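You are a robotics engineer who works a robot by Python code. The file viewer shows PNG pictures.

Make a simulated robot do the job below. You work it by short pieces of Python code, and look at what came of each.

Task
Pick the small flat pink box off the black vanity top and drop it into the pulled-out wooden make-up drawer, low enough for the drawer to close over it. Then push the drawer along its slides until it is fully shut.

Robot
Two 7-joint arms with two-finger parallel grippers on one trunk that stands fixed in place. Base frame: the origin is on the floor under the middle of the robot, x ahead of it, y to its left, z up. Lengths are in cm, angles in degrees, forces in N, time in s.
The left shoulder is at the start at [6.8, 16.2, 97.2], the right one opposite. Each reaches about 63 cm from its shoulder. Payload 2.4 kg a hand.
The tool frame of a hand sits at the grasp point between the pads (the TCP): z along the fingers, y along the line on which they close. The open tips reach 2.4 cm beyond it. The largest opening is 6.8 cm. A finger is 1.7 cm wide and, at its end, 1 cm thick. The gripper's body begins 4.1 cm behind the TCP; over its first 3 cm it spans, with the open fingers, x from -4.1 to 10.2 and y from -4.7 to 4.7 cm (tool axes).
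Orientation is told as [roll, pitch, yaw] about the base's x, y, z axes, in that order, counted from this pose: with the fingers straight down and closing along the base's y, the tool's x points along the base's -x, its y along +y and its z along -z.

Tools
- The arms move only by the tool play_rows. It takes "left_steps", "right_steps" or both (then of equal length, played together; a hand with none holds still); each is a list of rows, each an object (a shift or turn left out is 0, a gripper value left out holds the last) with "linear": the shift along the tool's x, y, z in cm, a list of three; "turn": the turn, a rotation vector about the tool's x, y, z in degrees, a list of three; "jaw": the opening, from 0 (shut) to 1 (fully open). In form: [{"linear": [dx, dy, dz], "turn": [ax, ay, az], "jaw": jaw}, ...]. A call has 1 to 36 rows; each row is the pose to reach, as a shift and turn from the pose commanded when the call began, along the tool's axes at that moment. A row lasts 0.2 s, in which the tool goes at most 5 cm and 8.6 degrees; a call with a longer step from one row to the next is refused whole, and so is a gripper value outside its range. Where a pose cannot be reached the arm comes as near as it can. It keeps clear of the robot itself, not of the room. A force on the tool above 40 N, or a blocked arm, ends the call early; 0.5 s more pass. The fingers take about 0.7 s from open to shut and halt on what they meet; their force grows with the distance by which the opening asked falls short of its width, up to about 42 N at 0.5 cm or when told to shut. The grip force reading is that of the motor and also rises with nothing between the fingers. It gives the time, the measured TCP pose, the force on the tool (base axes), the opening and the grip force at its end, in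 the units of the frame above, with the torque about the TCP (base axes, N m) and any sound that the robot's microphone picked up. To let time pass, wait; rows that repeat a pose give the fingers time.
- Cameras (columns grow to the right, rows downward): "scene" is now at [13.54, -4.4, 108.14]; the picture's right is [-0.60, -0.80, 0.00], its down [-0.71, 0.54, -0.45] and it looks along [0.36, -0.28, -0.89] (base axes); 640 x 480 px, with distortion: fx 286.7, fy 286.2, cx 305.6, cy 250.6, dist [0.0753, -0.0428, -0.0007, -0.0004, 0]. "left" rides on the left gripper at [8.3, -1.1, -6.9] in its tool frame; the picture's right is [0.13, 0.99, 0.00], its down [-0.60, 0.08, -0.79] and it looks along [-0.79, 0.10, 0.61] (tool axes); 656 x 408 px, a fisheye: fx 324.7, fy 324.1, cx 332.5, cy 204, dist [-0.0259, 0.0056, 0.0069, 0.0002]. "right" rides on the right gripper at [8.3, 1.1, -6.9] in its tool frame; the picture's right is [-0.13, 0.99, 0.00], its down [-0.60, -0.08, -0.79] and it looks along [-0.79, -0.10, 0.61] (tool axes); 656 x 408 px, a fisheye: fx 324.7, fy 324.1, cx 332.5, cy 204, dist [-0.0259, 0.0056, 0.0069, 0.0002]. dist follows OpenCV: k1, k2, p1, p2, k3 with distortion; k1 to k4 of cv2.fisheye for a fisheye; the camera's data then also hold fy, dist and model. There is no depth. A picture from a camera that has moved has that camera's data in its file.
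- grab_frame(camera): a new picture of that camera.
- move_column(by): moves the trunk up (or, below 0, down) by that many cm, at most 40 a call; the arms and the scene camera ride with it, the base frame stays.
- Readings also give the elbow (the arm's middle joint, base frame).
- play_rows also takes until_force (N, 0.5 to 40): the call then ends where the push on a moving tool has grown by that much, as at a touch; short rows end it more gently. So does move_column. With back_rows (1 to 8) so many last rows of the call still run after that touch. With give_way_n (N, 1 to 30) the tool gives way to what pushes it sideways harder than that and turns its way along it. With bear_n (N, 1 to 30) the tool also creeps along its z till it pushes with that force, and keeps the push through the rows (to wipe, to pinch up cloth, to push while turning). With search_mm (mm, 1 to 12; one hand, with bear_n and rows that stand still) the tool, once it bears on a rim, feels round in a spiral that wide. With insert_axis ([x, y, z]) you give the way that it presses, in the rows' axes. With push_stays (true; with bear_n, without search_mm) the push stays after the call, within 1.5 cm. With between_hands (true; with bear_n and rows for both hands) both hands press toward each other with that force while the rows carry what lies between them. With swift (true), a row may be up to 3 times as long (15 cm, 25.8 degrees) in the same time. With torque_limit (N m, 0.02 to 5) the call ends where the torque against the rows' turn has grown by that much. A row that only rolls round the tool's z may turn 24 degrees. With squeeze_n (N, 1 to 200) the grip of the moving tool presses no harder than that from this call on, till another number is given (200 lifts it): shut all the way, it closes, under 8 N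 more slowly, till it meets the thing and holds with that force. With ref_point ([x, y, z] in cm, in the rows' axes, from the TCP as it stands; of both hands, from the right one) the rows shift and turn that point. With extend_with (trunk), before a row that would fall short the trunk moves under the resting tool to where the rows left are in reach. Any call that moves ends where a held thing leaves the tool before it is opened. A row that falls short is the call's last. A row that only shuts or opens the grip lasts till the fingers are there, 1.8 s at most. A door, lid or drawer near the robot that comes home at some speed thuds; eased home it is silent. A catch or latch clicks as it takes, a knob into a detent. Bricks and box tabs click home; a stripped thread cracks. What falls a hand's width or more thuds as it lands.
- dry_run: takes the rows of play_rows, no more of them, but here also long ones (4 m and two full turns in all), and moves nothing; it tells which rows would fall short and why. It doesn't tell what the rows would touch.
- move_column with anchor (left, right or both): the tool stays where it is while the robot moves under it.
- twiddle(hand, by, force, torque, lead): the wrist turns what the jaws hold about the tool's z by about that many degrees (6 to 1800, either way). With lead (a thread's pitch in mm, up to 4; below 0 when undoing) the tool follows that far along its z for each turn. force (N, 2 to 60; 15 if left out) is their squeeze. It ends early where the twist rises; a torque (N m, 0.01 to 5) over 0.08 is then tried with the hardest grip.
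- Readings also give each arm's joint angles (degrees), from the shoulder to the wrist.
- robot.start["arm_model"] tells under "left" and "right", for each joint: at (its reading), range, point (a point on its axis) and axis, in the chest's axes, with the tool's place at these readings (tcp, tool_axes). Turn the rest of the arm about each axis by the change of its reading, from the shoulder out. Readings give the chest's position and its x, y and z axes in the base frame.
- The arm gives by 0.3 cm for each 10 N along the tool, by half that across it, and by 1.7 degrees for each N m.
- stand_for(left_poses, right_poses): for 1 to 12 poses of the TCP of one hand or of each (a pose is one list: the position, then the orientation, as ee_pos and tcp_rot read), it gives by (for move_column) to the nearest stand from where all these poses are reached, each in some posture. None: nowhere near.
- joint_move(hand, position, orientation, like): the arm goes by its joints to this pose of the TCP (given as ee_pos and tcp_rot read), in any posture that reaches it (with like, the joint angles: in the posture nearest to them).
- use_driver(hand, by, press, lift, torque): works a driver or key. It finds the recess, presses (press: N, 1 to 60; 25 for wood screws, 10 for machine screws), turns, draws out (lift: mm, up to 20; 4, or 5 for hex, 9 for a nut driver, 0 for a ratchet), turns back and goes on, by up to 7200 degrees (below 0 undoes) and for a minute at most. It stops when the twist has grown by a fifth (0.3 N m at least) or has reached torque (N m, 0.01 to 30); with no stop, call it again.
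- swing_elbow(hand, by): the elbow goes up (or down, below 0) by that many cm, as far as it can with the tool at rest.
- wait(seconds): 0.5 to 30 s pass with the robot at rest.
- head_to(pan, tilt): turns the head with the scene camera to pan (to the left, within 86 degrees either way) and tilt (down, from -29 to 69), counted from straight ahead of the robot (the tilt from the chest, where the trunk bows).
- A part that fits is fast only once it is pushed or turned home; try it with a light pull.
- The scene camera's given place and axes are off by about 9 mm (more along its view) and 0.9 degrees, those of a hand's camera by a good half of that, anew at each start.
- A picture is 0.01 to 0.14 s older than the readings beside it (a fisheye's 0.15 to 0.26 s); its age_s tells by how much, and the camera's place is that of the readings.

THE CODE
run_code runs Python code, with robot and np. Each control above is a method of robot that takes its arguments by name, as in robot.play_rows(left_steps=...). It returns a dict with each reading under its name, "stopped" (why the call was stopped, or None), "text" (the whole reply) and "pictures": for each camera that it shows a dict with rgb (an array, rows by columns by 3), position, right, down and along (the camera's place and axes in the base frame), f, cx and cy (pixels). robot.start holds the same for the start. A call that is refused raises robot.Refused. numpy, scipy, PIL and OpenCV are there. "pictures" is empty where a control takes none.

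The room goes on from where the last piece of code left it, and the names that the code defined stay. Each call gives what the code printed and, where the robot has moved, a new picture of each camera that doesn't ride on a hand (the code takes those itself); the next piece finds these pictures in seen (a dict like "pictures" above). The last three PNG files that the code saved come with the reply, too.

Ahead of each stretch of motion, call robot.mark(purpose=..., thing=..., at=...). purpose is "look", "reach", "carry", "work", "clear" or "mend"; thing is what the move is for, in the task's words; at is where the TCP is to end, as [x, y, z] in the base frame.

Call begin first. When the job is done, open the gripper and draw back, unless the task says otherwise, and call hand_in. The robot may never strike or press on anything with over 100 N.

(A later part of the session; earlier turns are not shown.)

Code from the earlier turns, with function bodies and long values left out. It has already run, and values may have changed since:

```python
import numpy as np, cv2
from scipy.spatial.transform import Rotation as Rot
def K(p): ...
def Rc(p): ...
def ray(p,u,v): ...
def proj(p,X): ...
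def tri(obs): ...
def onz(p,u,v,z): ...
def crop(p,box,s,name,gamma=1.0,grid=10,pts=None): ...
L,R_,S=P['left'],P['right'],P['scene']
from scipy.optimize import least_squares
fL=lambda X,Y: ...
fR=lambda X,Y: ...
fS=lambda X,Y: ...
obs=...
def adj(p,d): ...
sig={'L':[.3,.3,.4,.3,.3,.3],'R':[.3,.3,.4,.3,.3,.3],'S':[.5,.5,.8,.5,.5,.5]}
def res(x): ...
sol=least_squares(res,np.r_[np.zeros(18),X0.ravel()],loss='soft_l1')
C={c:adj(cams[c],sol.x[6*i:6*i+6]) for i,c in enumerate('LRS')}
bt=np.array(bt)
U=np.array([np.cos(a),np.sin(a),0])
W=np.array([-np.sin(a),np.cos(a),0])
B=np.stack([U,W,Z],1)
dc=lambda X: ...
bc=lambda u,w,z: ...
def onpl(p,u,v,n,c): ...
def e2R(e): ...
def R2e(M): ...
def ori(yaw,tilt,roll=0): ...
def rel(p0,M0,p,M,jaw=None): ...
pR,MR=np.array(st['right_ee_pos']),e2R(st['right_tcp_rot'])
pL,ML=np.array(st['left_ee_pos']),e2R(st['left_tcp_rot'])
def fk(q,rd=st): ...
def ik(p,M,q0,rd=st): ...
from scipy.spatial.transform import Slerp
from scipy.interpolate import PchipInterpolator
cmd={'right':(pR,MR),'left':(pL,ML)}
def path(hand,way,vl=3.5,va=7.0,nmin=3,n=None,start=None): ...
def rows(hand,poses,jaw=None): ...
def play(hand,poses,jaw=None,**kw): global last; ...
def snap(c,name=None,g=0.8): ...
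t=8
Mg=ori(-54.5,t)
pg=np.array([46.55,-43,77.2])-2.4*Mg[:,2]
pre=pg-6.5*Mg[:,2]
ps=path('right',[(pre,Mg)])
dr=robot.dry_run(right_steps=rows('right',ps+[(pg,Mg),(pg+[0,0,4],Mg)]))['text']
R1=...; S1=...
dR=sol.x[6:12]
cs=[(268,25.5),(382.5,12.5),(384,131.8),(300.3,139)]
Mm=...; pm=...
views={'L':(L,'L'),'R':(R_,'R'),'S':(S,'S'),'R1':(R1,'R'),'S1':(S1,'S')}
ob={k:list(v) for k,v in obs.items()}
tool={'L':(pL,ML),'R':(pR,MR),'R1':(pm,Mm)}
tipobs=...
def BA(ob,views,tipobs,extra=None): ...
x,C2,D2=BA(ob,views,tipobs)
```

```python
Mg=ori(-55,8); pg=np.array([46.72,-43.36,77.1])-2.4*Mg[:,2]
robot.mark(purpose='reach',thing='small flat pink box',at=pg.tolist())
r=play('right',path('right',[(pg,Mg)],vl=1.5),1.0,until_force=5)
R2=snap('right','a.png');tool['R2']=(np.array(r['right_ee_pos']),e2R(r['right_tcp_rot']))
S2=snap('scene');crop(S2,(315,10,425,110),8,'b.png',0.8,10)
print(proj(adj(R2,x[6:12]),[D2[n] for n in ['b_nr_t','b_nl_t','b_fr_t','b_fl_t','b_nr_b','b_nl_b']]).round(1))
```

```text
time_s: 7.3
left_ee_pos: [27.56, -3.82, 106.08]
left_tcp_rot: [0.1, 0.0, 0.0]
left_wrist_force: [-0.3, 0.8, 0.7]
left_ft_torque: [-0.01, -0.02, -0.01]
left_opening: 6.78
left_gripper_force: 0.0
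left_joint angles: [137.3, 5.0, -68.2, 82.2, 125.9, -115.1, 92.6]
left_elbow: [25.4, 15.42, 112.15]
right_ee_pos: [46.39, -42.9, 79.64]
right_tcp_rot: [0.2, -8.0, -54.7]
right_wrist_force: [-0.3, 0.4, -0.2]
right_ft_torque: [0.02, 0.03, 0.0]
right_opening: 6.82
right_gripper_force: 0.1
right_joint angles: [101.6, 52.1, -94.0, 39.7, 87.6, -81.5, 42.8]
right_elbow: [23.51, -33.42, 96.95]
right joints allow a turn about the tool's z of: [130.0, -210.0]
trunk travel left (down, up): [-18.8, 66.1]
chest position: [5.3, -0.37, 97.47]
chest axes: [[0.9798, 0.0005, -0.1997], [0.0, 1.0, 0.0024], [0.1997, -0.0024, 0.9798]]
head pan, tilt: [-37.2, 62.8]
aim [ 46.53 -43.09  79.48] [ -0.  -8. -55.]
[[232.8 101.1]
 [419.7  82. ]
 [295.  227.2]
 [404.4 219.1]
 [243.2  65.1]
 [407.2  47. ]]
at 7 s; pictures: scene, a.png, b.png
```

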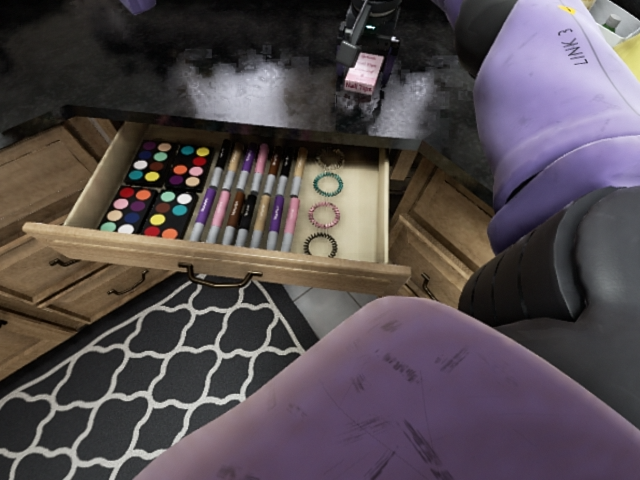

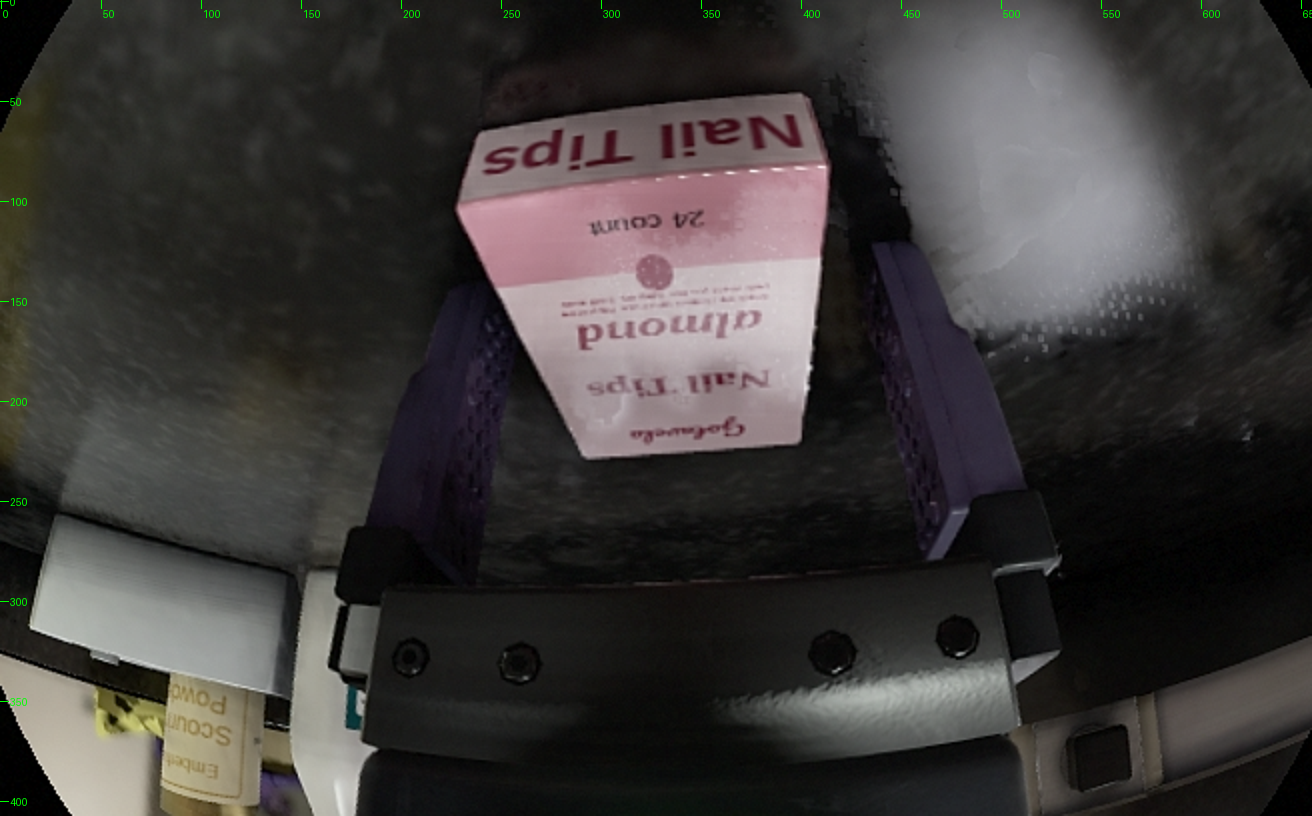

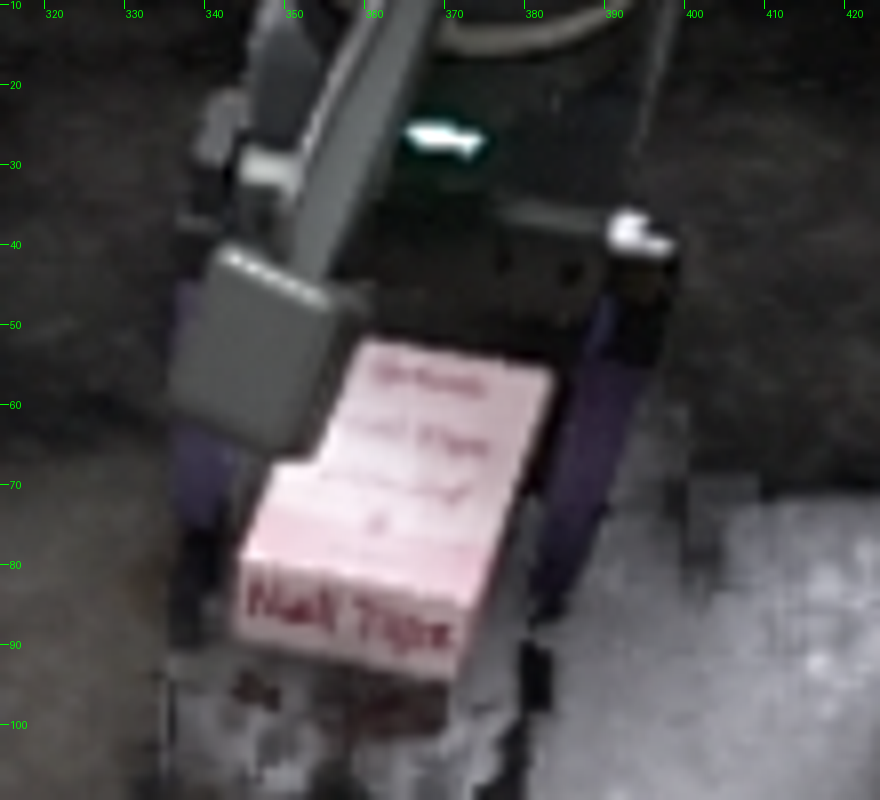

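```python
r=play('right',[cmd['right']],0.0,squeeze_n=15)
R3=snap('right','a.png')
views['R2']=(R2,'R')
for n,uv in zip(['b_nr_t','b_nl_t','b_fr_t','b_fl_t','b_nr_b','b_nl_b'],[(228,103),(414.7,82),(291.3,229),(400.3,221),(238.5,65.5),(402.5,46.3)]): ob[n].append(('R2',*uv))
x,C2,D2=BA(ob,views,tipobs)
for n in ['teal ring','pink ring','black ring','orangeF','wallL_front','cornerR','b_nr_t','b_nr_b','b_fl_t']: print(n,D2[n].round(2),dc(D2[n]))
s,r_,l=C2['S'],C2['R'],C2['L'];zw=D2['wallL_front'][2];zr=D2['pink ring'][2]
print('right wall top S', [dc(onz(s,u,v,zw)) for u,v in [(385.5,260),(386,220),(386,180)]])
print('right wall top R', [dc(onz(r_,u,v,zw)) for u,v in [(259,0),(269,0),(228,50),(235,50),(206.5,90),(213,90)]])
print('right wall bottom S', [dc(onz(s,u,v,zr-.4)) for u,v in [(374,260),(376,220),(377,170)]])
print('ring right edges',[dc(onz(s,u,v,zr)) for u,v in [(336.5,248),(339.3,215),(342.3,184),(344,159)]])
print('front left top',dc(tri([(l,*fL(1300,620)[1:]),(r_,*fR(1240,560)[1:]),(s,24,226)])[0]))
for uu in [29,29.5,30,30.5]:
    print(uu,'S',[dc(onpl(s,u,v,U,uu)) for u,v in [(27,221),(290,251.5),(409,265.5)]],'R',[dc(onpl(r_,*fR(X,Y)[1:],U,uu)) for X,Y in [(1230,562),(755,0)]],'L',[dc(onpl(l,*fL(X,Y)[1:],U,uu)) for X,Y in [(1290,622),(735,0)]])
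```

```text
time_s: 9.5
left_ee_pos: [27.58, -3.81, 106.07]
left_tcp_rot: [0.1, 0.0, 0.0]
left_wrist_force: [0.0, 0.5, 0.4]
left_mean force: [0.01, 0.02, -0.15]
left_ft_torque: [-0.01, -0.01, 0.0]
left_opening: 6.78
left_gripper_force: 0.1
left_joint angles: [137.3, 5.0, -68.2, 82.2, 125.9, -115.1, 92.6]
left_elbow: [25.4, 15.42, 112.15]
right_ee_pos: [46.58, -42.94, 79.67]
right_tcp_rot: [0.0, -7.8, -54.8]
right_wrist_force: [0.9, -0.2, 1.1]
right_mean force: [0.01, -0.07, 0.31]
right_ft_torque: [-0.08, -0.07, -0.01]
right_opening: 4.86
right_gripper_force: 12.2
right_joint angles: [101.6, 51.3, -93.8, 38.2, 87.5, -81.8, 42.1]
right_elbow: [23.59, -33.24, 97.1]
right joints allow a turn about the tool's z of: [130.0, -210.0]
trunk travel left (down, up): [-18.8, 66.1]
chest position: [5.3, -0.35, 97.47]
chest axes: [[0.9799, 0.0004, -0.1997], [0.0, 1.0, 0.0023], [0.1997, -0.0022, 0.9798]]
head pan, tilt: [-37.2, 62.8]
aim [ 46.53 -43.09  79.48] [ -0.  -8. -55.]
23.935414165045625 [[-0.28  0.04  0.66 -0.11 -0.52 -0.34]
 [-0.13 -0.18  0.5  -0.29 -0.13 -0.15]
 [ 0.52 -0.21 -1.1  -0.38  0.36  0.32]] [ 0.06 -0.03]
teal ring [ 39.22 -30.43  65.08] [49.25  6.22 65.08]
pink ring [ 34.16 -25.36  65.15] [42.09  6.22 65.15]
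black ring [ 29.51 -20.69  65.01] [35.5   6.23 65.01]
orangeF [46.79 -1.51 65.98] [34.15 32.02 65.98]
wallL_front [54.79 10.7  69.49] [31.17 46.31 69.49]
cornerR [ 30.03 -40.4   76.8 ] [49.8  -7.33 76.8 ]
b_nr_t [ 42.31 -41.47  78.5 ] [59.24  0.59 78.5 ]
b_nr_b [ 42.29 -41.45  76.81] [59.21  0.59 76.81]
b_fl_t [ 50.95 -45.12  78.54] [67.93  4.12 78.54]
right wall top S [array([32.17, -3.95, 69.49]), array([39.41, -3.99, 69.49]), array([47.74, -3.91, 69.49])]
right wall top R [array([38.57, -4.25, 69.49]), array([38.02, -3.36, 69.49]), array([45.75, -4.18, 69.49]), array([45.32, -3.47, 69.49]), array([52.34, -4.09, 69.49]), array([51.88, -3.33, 69.49])]
right wall bottom S [array([34.27, -3.2 , 64.75]), array([42.4 , -3.37, 64.75]), array([54.28, -3.28, 64.75])]
ring right edges [array([35.53,  3.32, 65.15]), array([42.37,  3.36, 65.15]), array([49.57,  3.35, 65.15]), array([55.97,  3.48, 65.15])]
front left top [29.59 48.85 72.46]
29 S [array([29.  , 45.94, 74.92]), array([29.  ,  9.99, 75.08]), array([29.  , -5.54, 75.08])] R [array([29.  , 31.72, 82.27]), array([29.  ,  4.87, 76.71])] L [array([29.  , 45.04, 76.22]), array([29.  , 14.11, 76.38])]
29.5 S [array([29.5 , 47.15, 73.89]), array([29.5 , 10.11, 74.05]), array([29.5 , -5.89, 74.05])] R [array([29.5 , 38.67, 78.23]), array([29.5 ,  6.58, 71.58])] L [array([29.5 , 46.53, 74.67]), array([29.5 , 14.27, 74.83])]
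30 S [array([30.  , 48.36, 72.85]), array([30.  , 10.23, 73.02]), array([30.  , -6.23, 73.01])] R [array([30.  , 45.63, 74.18]), array([30.  ,  8.3 , 66.45])] L [array([30.  , 48.02, 73.11]), array([30.  , 14.43, 73.28])]
30.5 S [array([30.5 , 49.57, 71.81]), array([30.5 , 10.36, 71.98]), array([30.5 , -6.58, 71.98])] R [array([30.5 , 52.59, 70.14]), array([30.5 , 10.01, 61.32])] L [array([30.5 , 49.52, 71.55]), array([30.5 , 14.59, 71.72])]
at 10 s; pictures: scene, a.png
```

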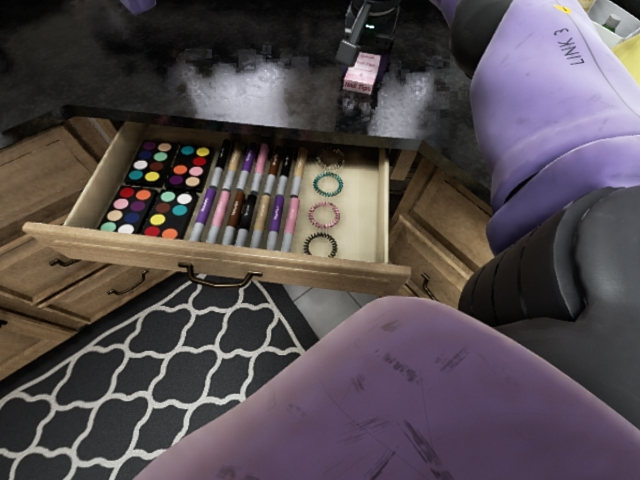

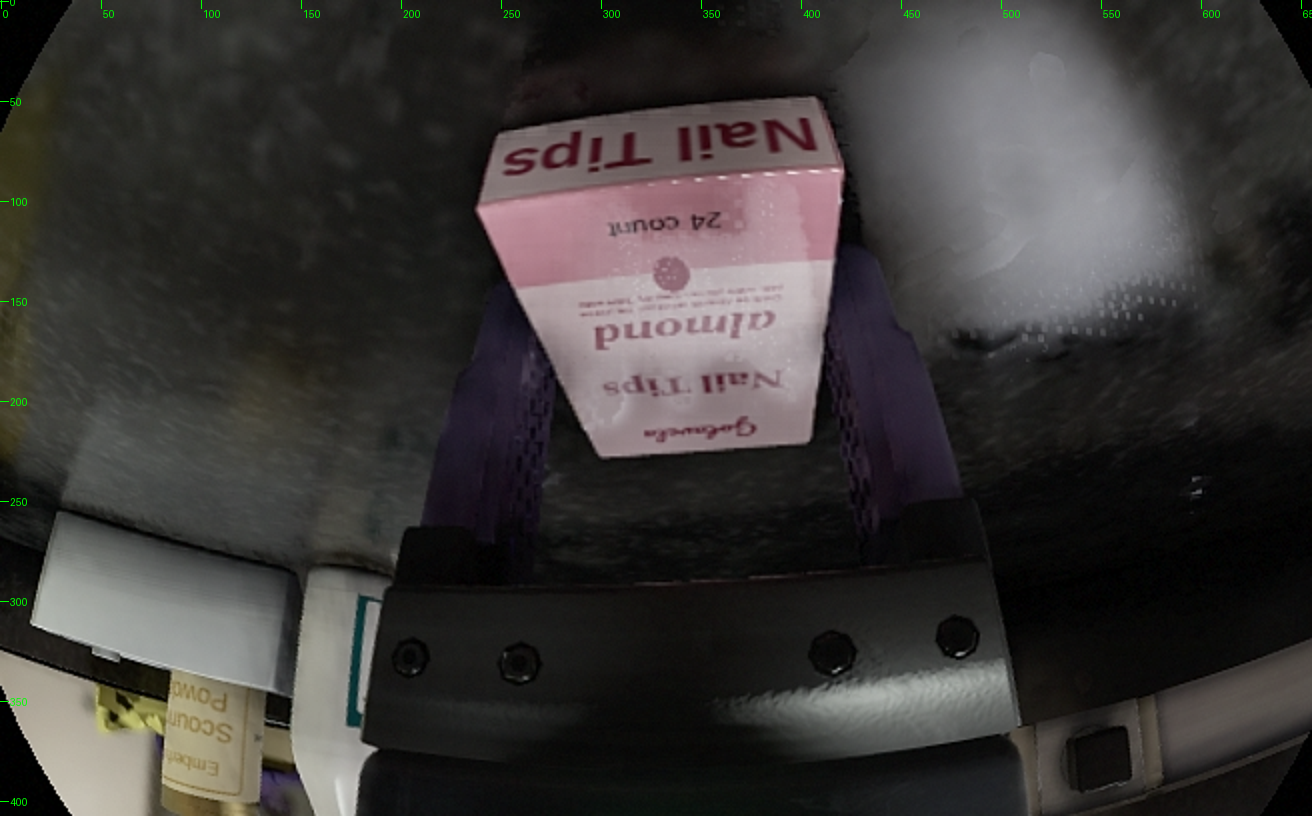

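```python
Mp=ori(-45,8)
way=[(bc(61.5,2.3,82.8),ori(-54,8)),(bc(47.5,1.0,83.0),ori(-46,8)),(bc(43.3,.75,80.3),Mp),(bc(43.3,.75,74.3),Mp)]
ps=path('right',way,vl=2.6)
print(np.array([dc(p) for p,M in ps]))
dr=robot.dry_run(right_steps=rows('right',ps+[(bc(43.3,.75,68),Mp)]))['text'];print(dr)
if dr.startswith('every'):
    robot.mark(purpose='carry',thing='small flat pink box',at=bc(43.3,.75,68.2).tolist())
    r=play('right',ps)
    R4=snap('right','a.png');S4=snap('scene');L4=snap('left');tool['R4']=(np.array(r['right_ee_pos']),e2R(r['right_tcp_rot']))
    crop(S4,(270,80,450,300),5,'b.png',0.7,10);crop(L4,(0,0,260,160),5,'c.png',0.7,20);print(dc(tool['R4'][0]))
```

```text
[[62.97  2.41 80.59]
 [62.01  2.34 82.51]
 [60.3   2.2  82.85]
 [57.98  1.98 82.91]
 [55.26  1.7  82.96]
 [52.39  1.42 82.98]
 [49.61  1.17 83.  ]
 [47.13  0.97 82.97]
 [44.4   0.81 81.79]
 [43.3   0.75 79.94]
 [43.3   0.75 77.66]
 [43.3   0.75 75.5 ]
 [43.3   0.75 74.3 ]]
every row is in reach
time_s: 13.2
left_ee_pos: [27.58, -3.81, 106.07]
left_tcp_rot: [0.1, 0.0, 0.0]
left_wrist_force: [-0.1, 0.1, -1.2]
left_ft_torque: [0.01, 0.01, -0.02]
left_opening: 6.78
left_gripper_force: 0.1
left_joint angles: [137.2, 4.9, -68.3, 82.0, 125.8, -115.1, 92.4]
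left_elbow: [25.4, 15.42, 112.15]
right_ee_pos: [31.19, -29.91, 74.52]
right_tcp_rot: [-0.1, -7.9, -44.7]
right_wrist_force: [-0.6, 0.5, -0.1]
right_ft_torque: [0.01, 0.0, 0.01]
right_opening: 4.86
right_gripper_force: 12.3
right_joint angles: [93.7, 85.7, -97.8, 124.6, 72.4, -77.2, 86.5]
right_elbow: [11.14, -39.87, 96.24]
right joints allow a turn about the tool's z of: [80.0, -250.0]
trunk travel left (down, up): [-18.8, 66.1]
chest position: [5.35, -0.16, 97.52]
chest axes: [[0.98, 0.0004, -0.1989], [0.0, 1.0, 0.0022], [0.1989, -0.0022, 0.98]]
head pan, tilt: [-37.2, 62.8]
aim [ 31.15 -30.09  74.3 ] [  0.  -8. -45.]
[43.2   0.91 74.52]
at 13 s; pictures: scene, a.png, b.png, c.png
```

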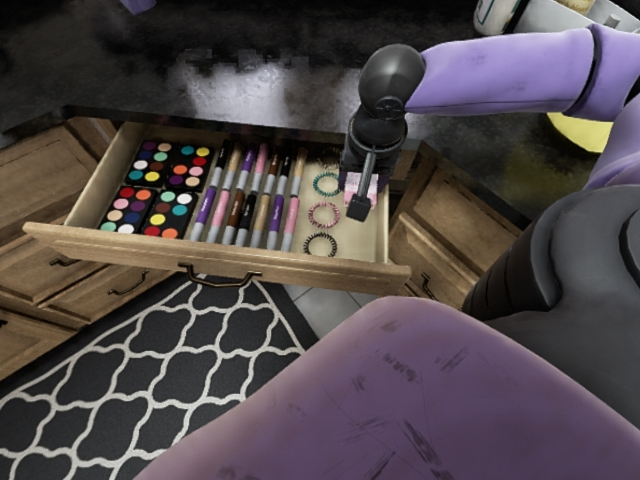

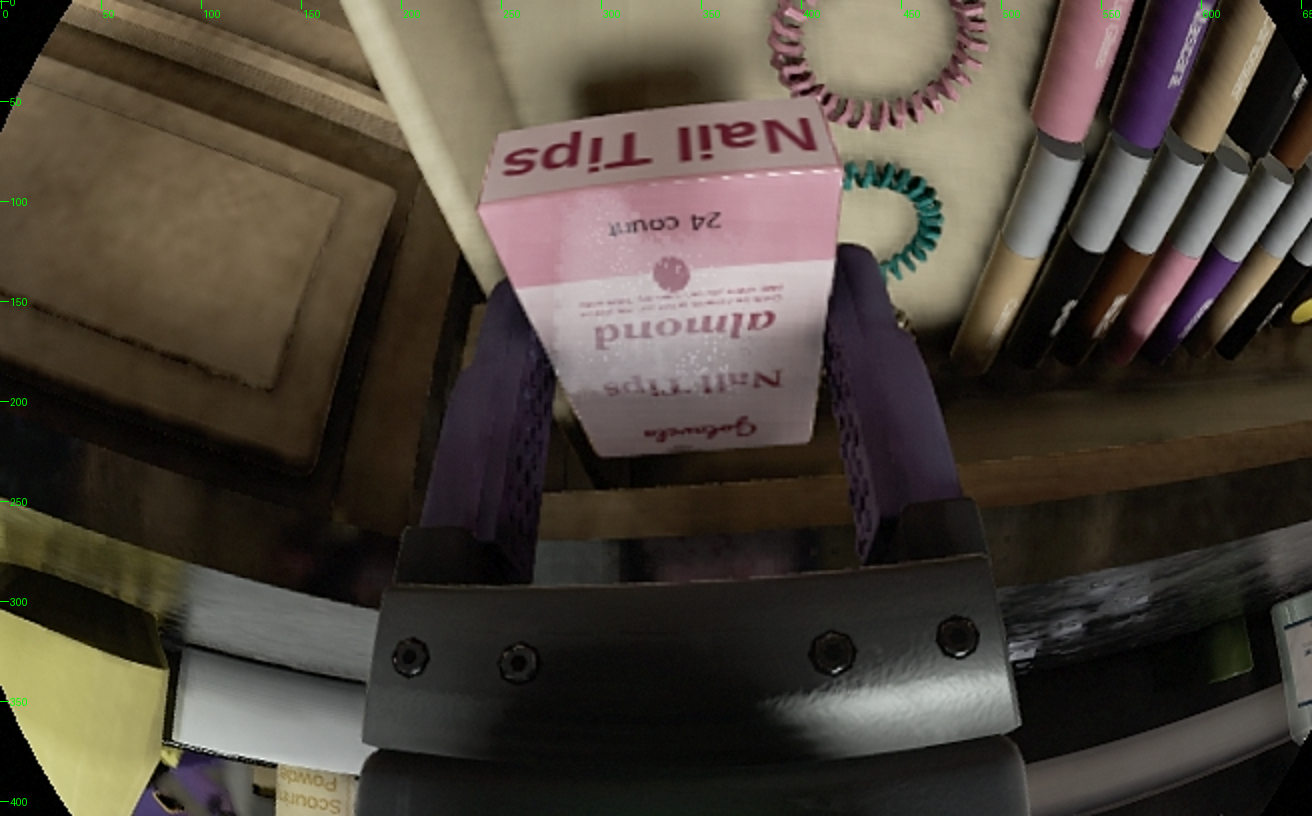

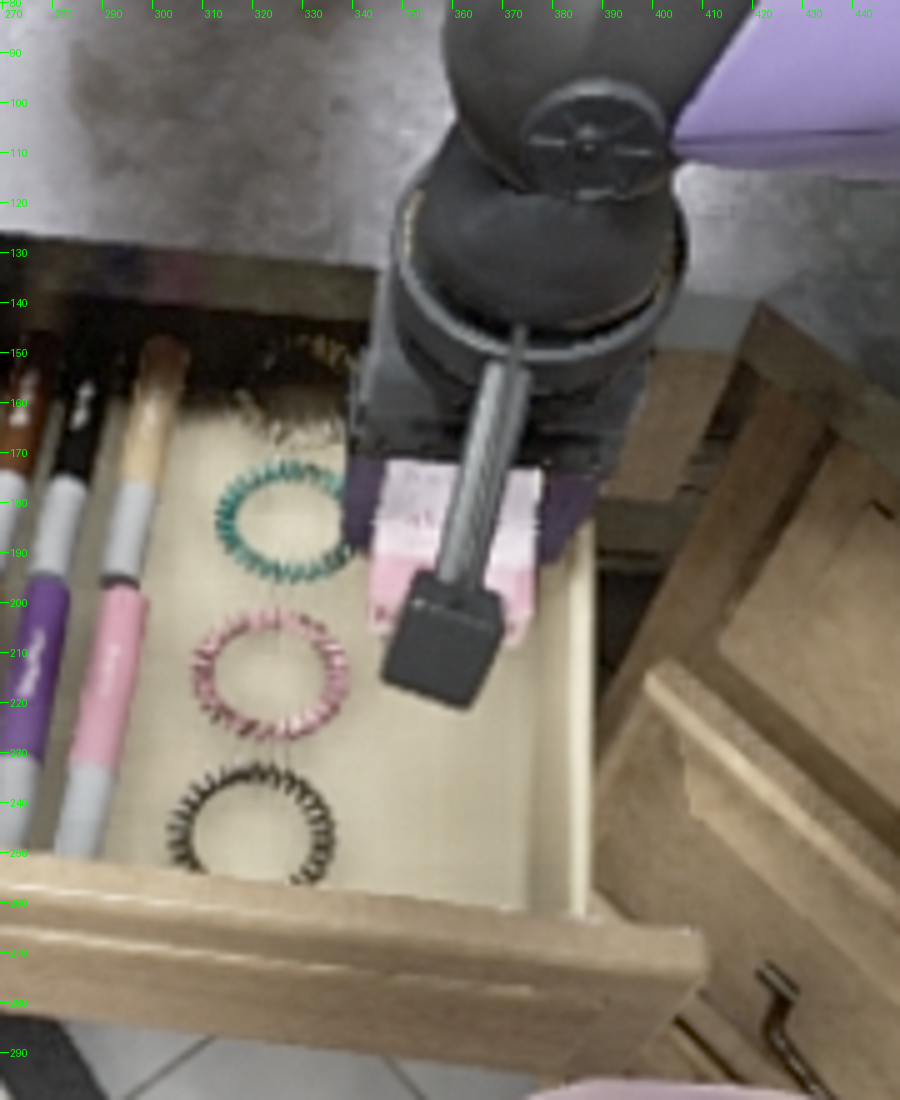

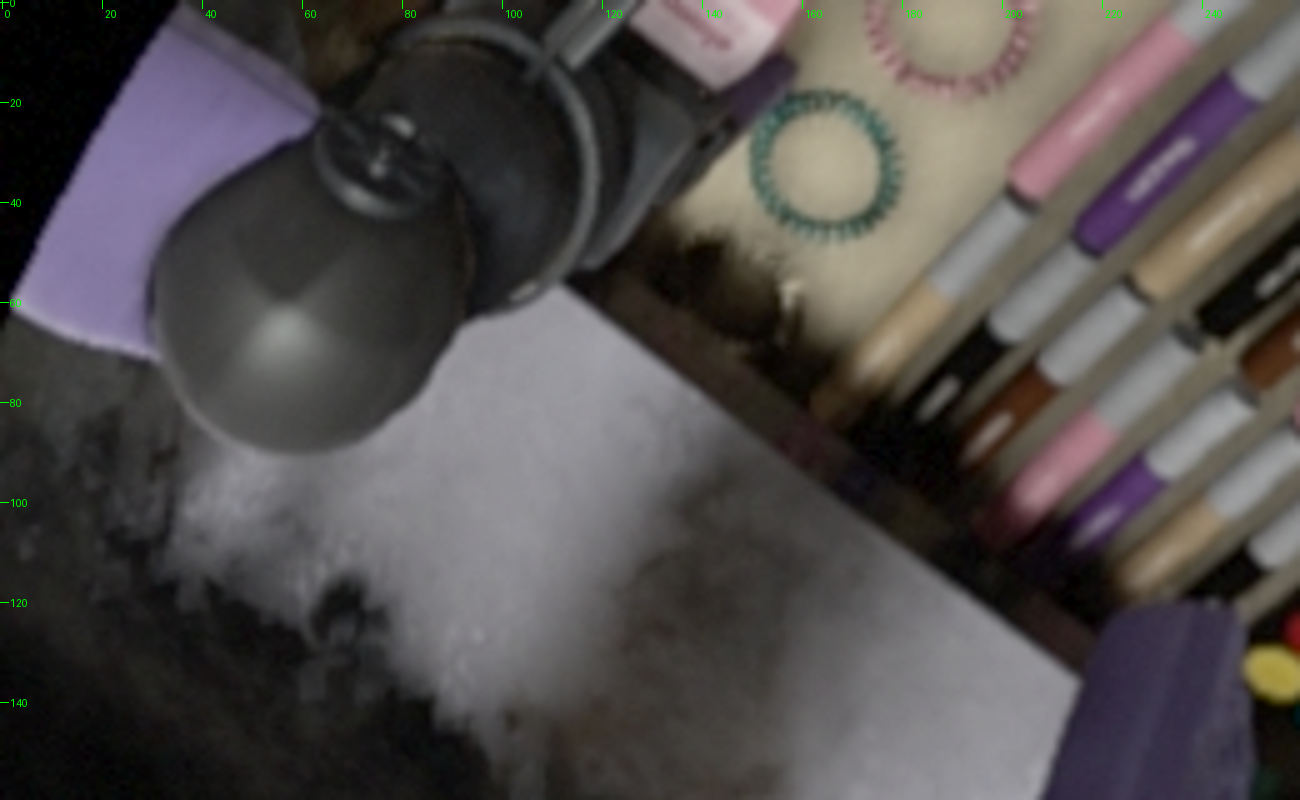

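```python
r4=adj(R4,x[6:12]);print('cam',dc(r4['position']))
th=np.linspace(0,2*np.pi,24)
pts=[D2[n]+2.9*(np.cos(a)*U+np.sin(a)*W) for n in['pink ring','teal ring'] for a in th]
pts+=[bc(u,w,z) for u in np.arange(38,56,1.) for w,z in [(-4.2,69.5),(-3.35,69.5),(-3.35,64.75)]]
crop(r4,(150,0,600,290),3,'a.png',0.6,20,proj(r4,pts))
print('wall top',[dc(onz(r4,u,v,69.5)) for u,v in [(171,0),(207,80),(238,143),(188,0),(239,105)]])
print('wall bottom',[dc(onz(r4,u,v,64.75)) for u,v in [(240,0),(258,60)]])
print('ring',[dc(onz(r4,u,v,65.15)) for u,v in [(384,22),(494,15),(471,108)]])
print('pen end',dc(tri([(r4,531,74),(C2['R'],*fR(584,286)[1:]),(C2['L'],*fL(458,158)[1:])])[0]))
print('pen band',dc(tri([(r4,513,126),(C2['R'],*fR(520,351)[1:]),(C2['L'],*fL(391,233)[1:])])[0]))
print('rail',[dc(onpl(r4,u,v,U,54)) for u,v in [(340,243),(340,269),(560,220)]],'counter low',[dc(onpl(r4,u,v,U,49.8)) for u,v in [(340,269),(560,241),(560,285)]])
```

```text
cam [34.33  1.66 79.89]
wall top [array([37.58, -4.25, 69.5 ]), array([41.54, -4.35, 69.5 ]), array([45.75, -4.45, 69.5 ]), array([37.8 , -3.64, 69.5 ]), array([43.25, -3.49, 69.5 ])]
wall bottom [array([40.21, -3.46, 64.75]), array([44.15, -3.59, 64.75])]
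ring [array([42.44,  3.38, 65.15]), array([41.91,  9.22, 65.15]), array([48.95,  9.1 , 65.15])]
pen end [45.07 12.16 65.85]
pen band [49.74 12.18 65.96]
rail [array([54.  , -0.23, 71.72]), array([54.  , -0.27, 73.52]), array([54.  , 16.25, 71.49])] counter low [array([49.8 ,  0.14, 74.89]), array([49.8 , 12.67, 74.57]), array([49.8 , 11.93, 77.07])]
at 13 s; pictures: a.png
```

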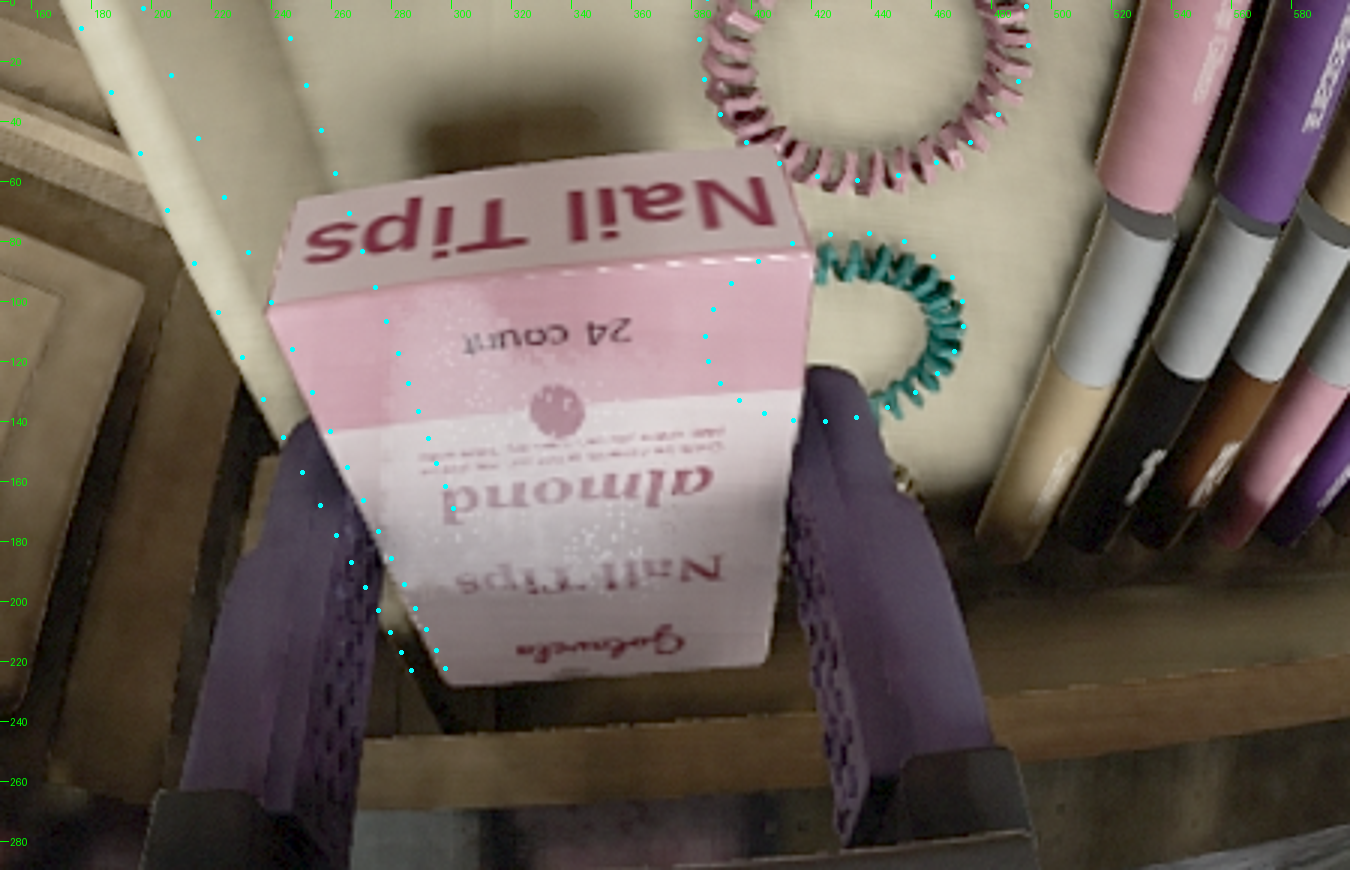

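```python
pp=bc(43.8,.58,68.0)
robot.mark(purpose='carry',thing='small flat pink box',at=pp.tolist())
r=play('right',path('right',[(pp,ori(-45.2,8))],vl=1.5),until_force=4)
print(dc(r['right_ee_pos']))
R5=snap('right','a.png',0.65);S5=snap('scene');crop(S5,(270,100,450,300),5,'b.png',0.7,10)
```

```text
time_s: 16.0
left_ee_pos: [27.55, -3.8, 106.09]
left_tcp_rot: [0.1, 0.0, 0.0]
left_wrist_force: [-0.8, -0.5, 0.7]
left_ft_torque: [0.04, -0.02, -0.03]
left_opening: 6.78
left_gripper_force: 0.2
left_joint angles: [137.2, 5.0, -68.3, 82.0, 125.8, -115.1, 92.4]
left_elbow: [25.4, 15.42, 112.15]
right_ee_pos: [31.35, -30.54, 68.27]
right_tcp_rot: [0.0, -7.9, -44.7]
right_wrist_force: [-0.5, -1.1, 0.9]
right_ft_torque: [0.05, -0.07, 0.01]
right_opening: 4.86
right_gripper_force: 12.1
right_joint angles: [84.2, 80.8, -102.7, 116.6, 64.2, -64.7, 88.4]
right_elbow: [12.32, -39.07, 94.67]
right joints allow a turn about the tool's z of: [80.0, -260.0]
trunk travel left (down, up): [-18.8, 66.1]
chest position: [5.33, -0.15, 97.53]
chest axes: [[0.9801, 0.0004, -0.1987], [0.0, 1.0, 0.0021], [0.1987, -0.0021, 0.9801]]
head pan, tilt: [-37.2, 62.8]
aim [ 31.38 -30.56  68.  ] [ -0.   -8.  -45.2]
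[43.76  0.57 68.27]
at 16 s; pictures: scene, a.png, b.png
```

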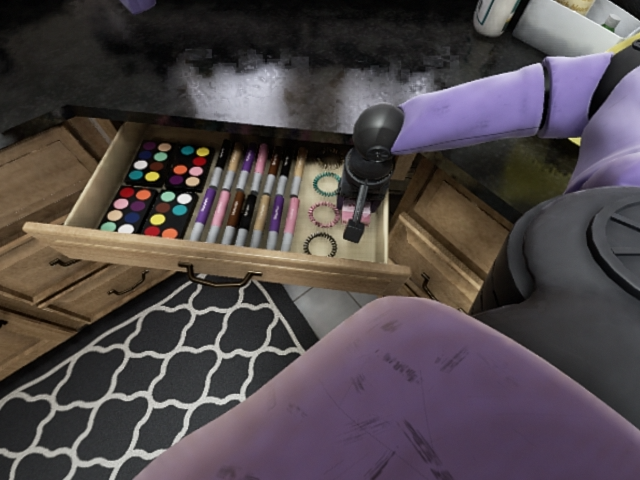

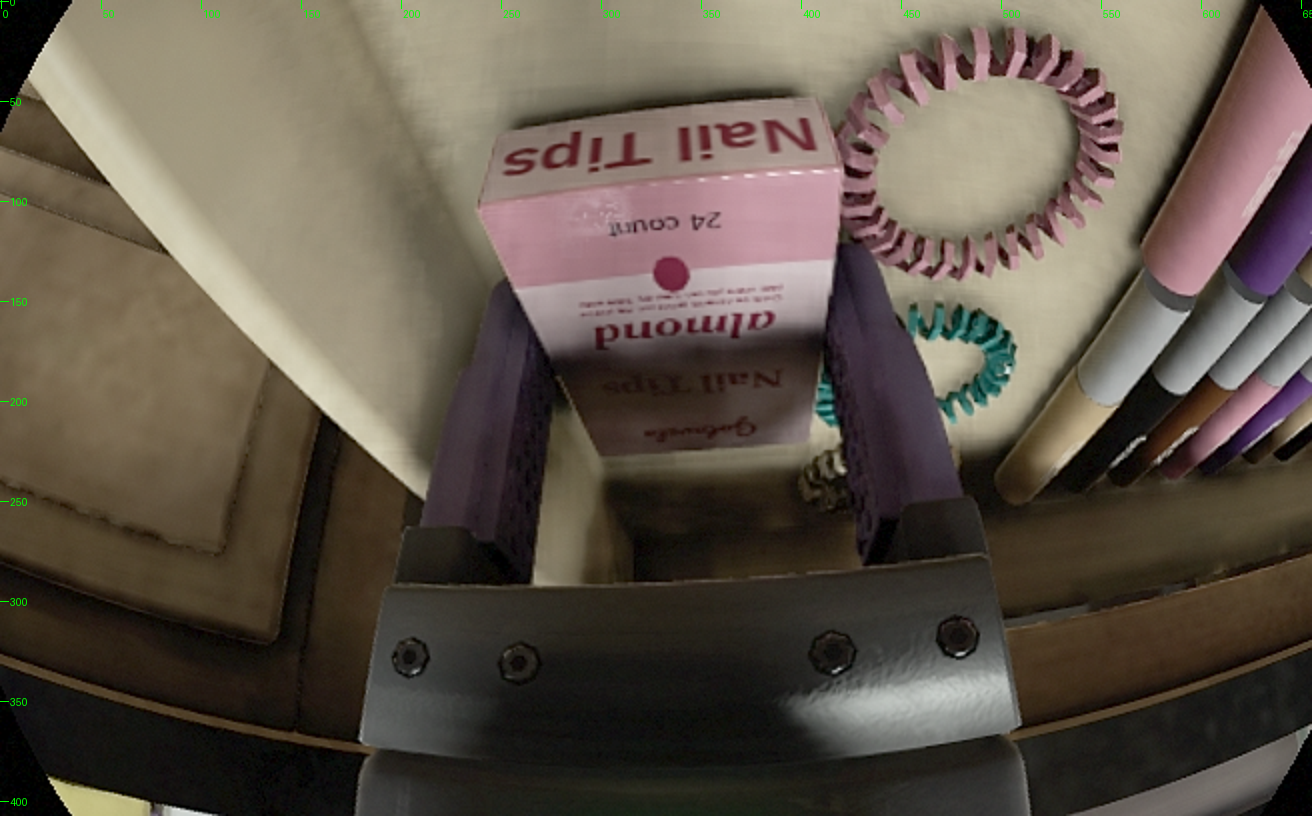

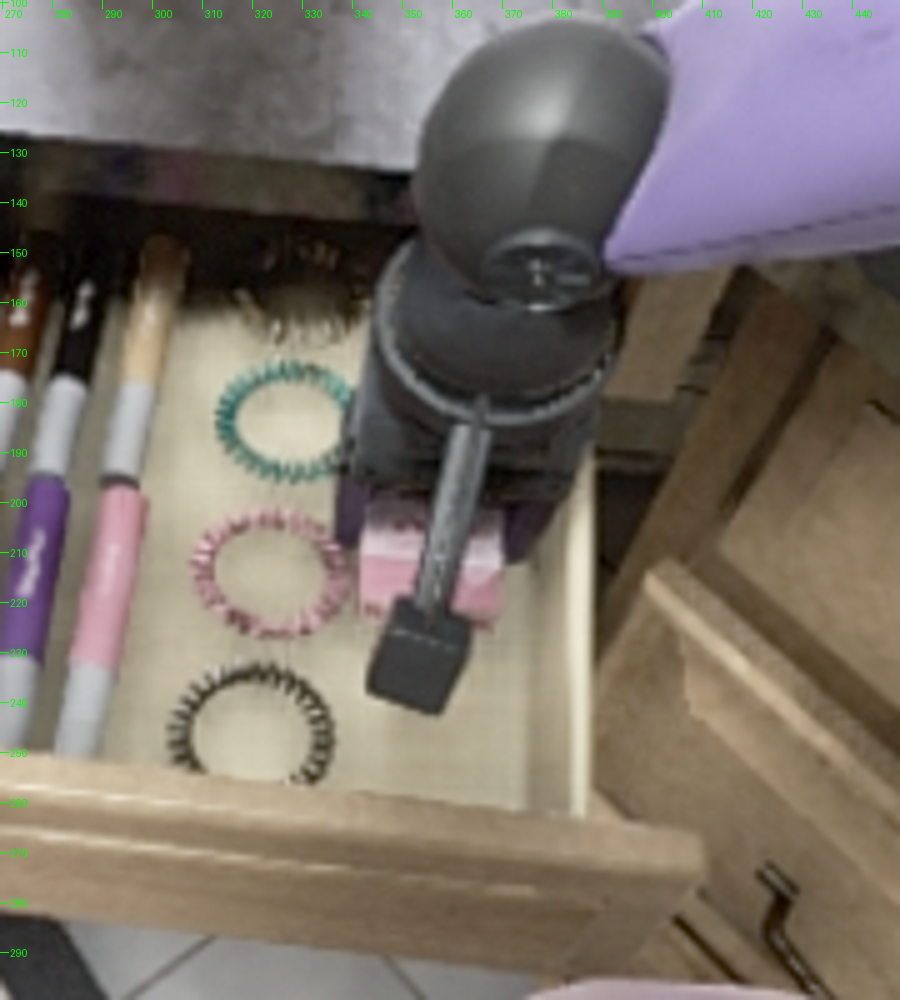

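```python
robot.mark(purpose='clear',thing='small flat pink box',at=pp.tolist())
r=play('right',[cmd['right']],0.80)
R6=snap('right','a.png',0.65)
import itertools
def boxpts(xs,ys,zs,n=5): return np.array(list(itertools.product(np.linspace(*xs,n),np.linspace(*ys,n),np.linspace(*zs,n))))
def gpts(op): return np.vstack([boxpts((-.85,.85),(-op/2-1.2,op/2+1.2),(-4.1,2.4),7),boxpts((-4.1,4.1),(-4.7,4.7),(-18,-4.1),9),boxpts((4,10.2),(-1,3),(-9.5,-4.1))])
def clear(p,M,op=0,sh=0):
    X=(p+gpts(op)@M.T)@B
    bx={'front':((28.4+sh,-6.6,62),(30.4+sh,49.3,72.5)),'handle':((25.5+sh,14.5,67.4),(28.4+sh,28,68.7)),'counter':((49.8,-30,74.5),(100,80,76.8))}
    return {k:round(float(np.linalg.norm(np.maximum(0,np.maximum(np.array(a)-X,X-np.array(b))),axis=1).min()),1) for k,(a,b) in bx.items()}
def tipp(u,w,z,M): return bc(u,w,z)-2.4*M[:,2]
def plan(w,z,tl,yaw=-45):
    Mq=ori(yaw,tl)
    way=[(bc(43.4,.7,73.5),ori(-45,8)),(bc(39.5,2,77.5),ori(-45,13)),(bc(28.5,w*.7,77.3),ori((yaw-45)/2,tl*.68)),(tipp(24.8,w,73,ori(yaw,tl*.9)),ori(yaw,tl*.9)),(tipp(25.3,w,z,Mq),Mq)]
    ps=path('right',way,vl=2.8,va=6.5)
    push=[(tipp(u,w,z,Mq),Mq) for u in np.linspace(28,53.5,8)]
    return ps,push
for w,z,tl in [(11.5,66.5,50),(11.5,66.5,55),(11.5,66.5,60),(11.5,65.5,45),(21,70.7,60),(21,70.7,55)]:
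    ps,push=plan(w,z,tl)
    print(w,z,tl,len(ps),robot.dry_run(right_steps=rows('right',ps+push))['text'])
    print('   end',clear(tipp(52.2,w,z,push[0][1]),push[0][1],0,24.3))
    q=r['right_joint angles']
    for i,(p,M) in enumerate(ps+push):
        q,e=ik(p,M,q)
        if i in(len(ps)-1,len(ps)+7): print('   ',q.round(0),round(e,2),fk(q)[2][[3,5]].round(0).tolist())
```

```text
time_s: 16.9
left_ee_pos: [27.58, -3.81, 106.07]
left_tcp_rot: [0.1, 0.0, 0.0]
left_wrist_force: [-0.3, -0.3, 0.0]
left_mean force: [-0.01, 0.11, -0.18]
left_ft_torque: [-0.04, -0.03, -0.01]
left_opening: 6.78
left_gripper_force: 0.0
left_joint angles: [137.2, 4.9, -68.3, 82.0, 125.8, -115.1, 92.3]
left_elbow: [25.4, 15.42, 112.15]
right_ee_pos: [31.31, -30.52, 68.15]
right_tcp_rot: [0.0, -7.7, -45.3]
right_wrist_force: [-0.2, -0.6, 1.5]
right_mean force: [-0.2, -0.36, 1.65]
right_ft_torque: [0.01, 0.0, 0.0]
right_opening: 5.42
right_gripper_force: 0.0
right_joint angles: [84.0, 80.9, -102.8, 116.7, 64.1, -64.5, 88.9]
right_elbow: [12.32, -39.07, 94.67]
right joints allow a turn about the tool's z of: [80.0, -260.0]
trunk travel left (down, up): [-18.8, 66.1]
chest position: [5.34, -0.15, 97.52]
chest axes: [[0.98, 0.0004, -0.1988], [0.0, 1.0, 0.0022], [0.1988, -0.0021, 0.98]]
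head pan, tilt: [-37.2, 62.8]
aim [ 31.38 -30.56  68.  ] [ -0.   -8.  -45.2]
11.5 66.5 50 15 right hand would fall short: row 6, 7, 8, 9, 10, 11, 12, 13, 14, 15, 16, 17 (row 6: joint 4 at its end (1 is at the shoulder); short by 0.9 cm and 2.0 degrees; another posture of the arm reaches the last pose; with extend_with the robot looks for a place from which the rows are in reach)
   end {'front': 0.0, 'handle': 1.8, 'counter': 0.7}
    [  84.    6. -128.  123.   49. -115.  172.] 2.22 [[29.0, -17.0, 88.0], [18.0, 0.0, 79.0]]
    [ 105.   38. -145.   97.   32.  -67.  141.] 0.0 [[27.0, -30.0, 96.0], [36.0, -19.0, 79.0]]
11.5 66.5 55 16 right hand would fall short: row 7, 8, 9, 10, 11, 12, 13, 14, 15, 16, 17, 18 (row 7: joint 4 at its end (1 is at the shoulder); short by 2.6 cm and 5.0 degrees; another posture of the arm reaches the last pose; with extend_with the robot looks for a place from which the rows are in reach)
   end {'front': 0.0, 'handle': 1.8, 'counter': 1.1}
    [  84.    2. -131.  119.   51. -115.  172.] 3.11 [[29.0, -15.0, 89.0], [18.0, 1.0, 78.0]]
    [ 103.   35. -147.   97.   29.  -72.  146.] 0.0 [[27.0, -29.0, 96.0], [35.0, -19.0, 77.0]]
11.5 66.5 60 16 right hand would fall short: row 6, 7, 8, 9, 10, 11, 12, 13, 14, 15, 16, 17, 18 (row 6: joint 4 at its end (1 is at the shoulder); short by 0.4 cm and 1.0 degrees; another posture of the arm reaches the last pose; with extend_with the robot looks for a place from which the rows are in reach)
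   end {'front': 0.1, 'handle': 1.8, 'counter': 1.7}
    [  84.   -3. -134.  114.   54. -115.  172.] 3.93 [[29.0, -13.0, 89.0], [18.0, 2.0, 77.0]]
    [ 100.   33. -147.   96.   25.  -77.  149.] 0.0 [[28.0, -28.0, 95.0], [34.0, -18.0, 76.0]]
11.5 65.5 45 16 right hand would fall short: row 7, 8, 9, 10, 11, 12, 13, 14, 15, 16, 17, 18 (row 7: joint 4 at its end (1 is at the shoulder); short by 2.7 cm and 4.0 degrees; another posture of the arm reaches the last pose; with extend_with the robot looks for a place from which the rows are in reach)
   end {'front': 0.0, 'handle': 1.8, 'counter': 0.6}
    [  81.    9. -127.  124.   45. -115.  172.] 1.04 [[29.0, -18.0, 87.0], [17.0, -1.0, 79.0]]
    [ 103.   41. -140.   95.   35.  -63.  134.] 0.0 [[26.0, -30.0, 96.0], [36.0, -20.0, 79.0]]
21 70.7 60 16 right hand would fall short: row 7, 8, 9, 10, 11, 12, 13 (row 7: joint 4 at its end (1 is at the shoulder); short by 2.6 cm and 5.0 degrees; another posture of the arm reaches the last pose; with extend_with the robot looks for a place from which the rows are in reach)
   end {'front': 0.1, 'handle': 1.3, 'counter': 1.3}
    [  95.  -16. -128.  101.   64. -115.  170.] 0.0 [[29.0, -8.0, 93.0], [21.0, 9.0, 80.0]]
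    [ 106.   16. -146.   81.   45.  -71.  140.] 0.0 [[30.0, -21.0, 97.0], [41.0, -11.0, 80.0]]
21 70.7 55 16 right hand would fall short: row 7, 8, 9, 10, 11, 12 (row 7: joint 4 at its end (1 is at the shoulder); short by 2.4 cm and 4.0 degrees; another posture of the arm reaches the last pose; with extend_with the robot looks for a place from which the rows are in reach)
   end {'front': 0.0, 'handle': 1.3, 'counter': 0.9}
    [  94.  -11. -124.  104.   62. -115.  167.] 0.0 [[30.0, -9.0, 93.0], [22.0, 8.0, 82.0]]
    [ 105.   21. -139.   81.   45.  -70.  132.] 0.0 [[30.0, -23.0, 97.0], [42.0, -12.0, 82.0]]
at 17 s; pictures: scene, a.png
```

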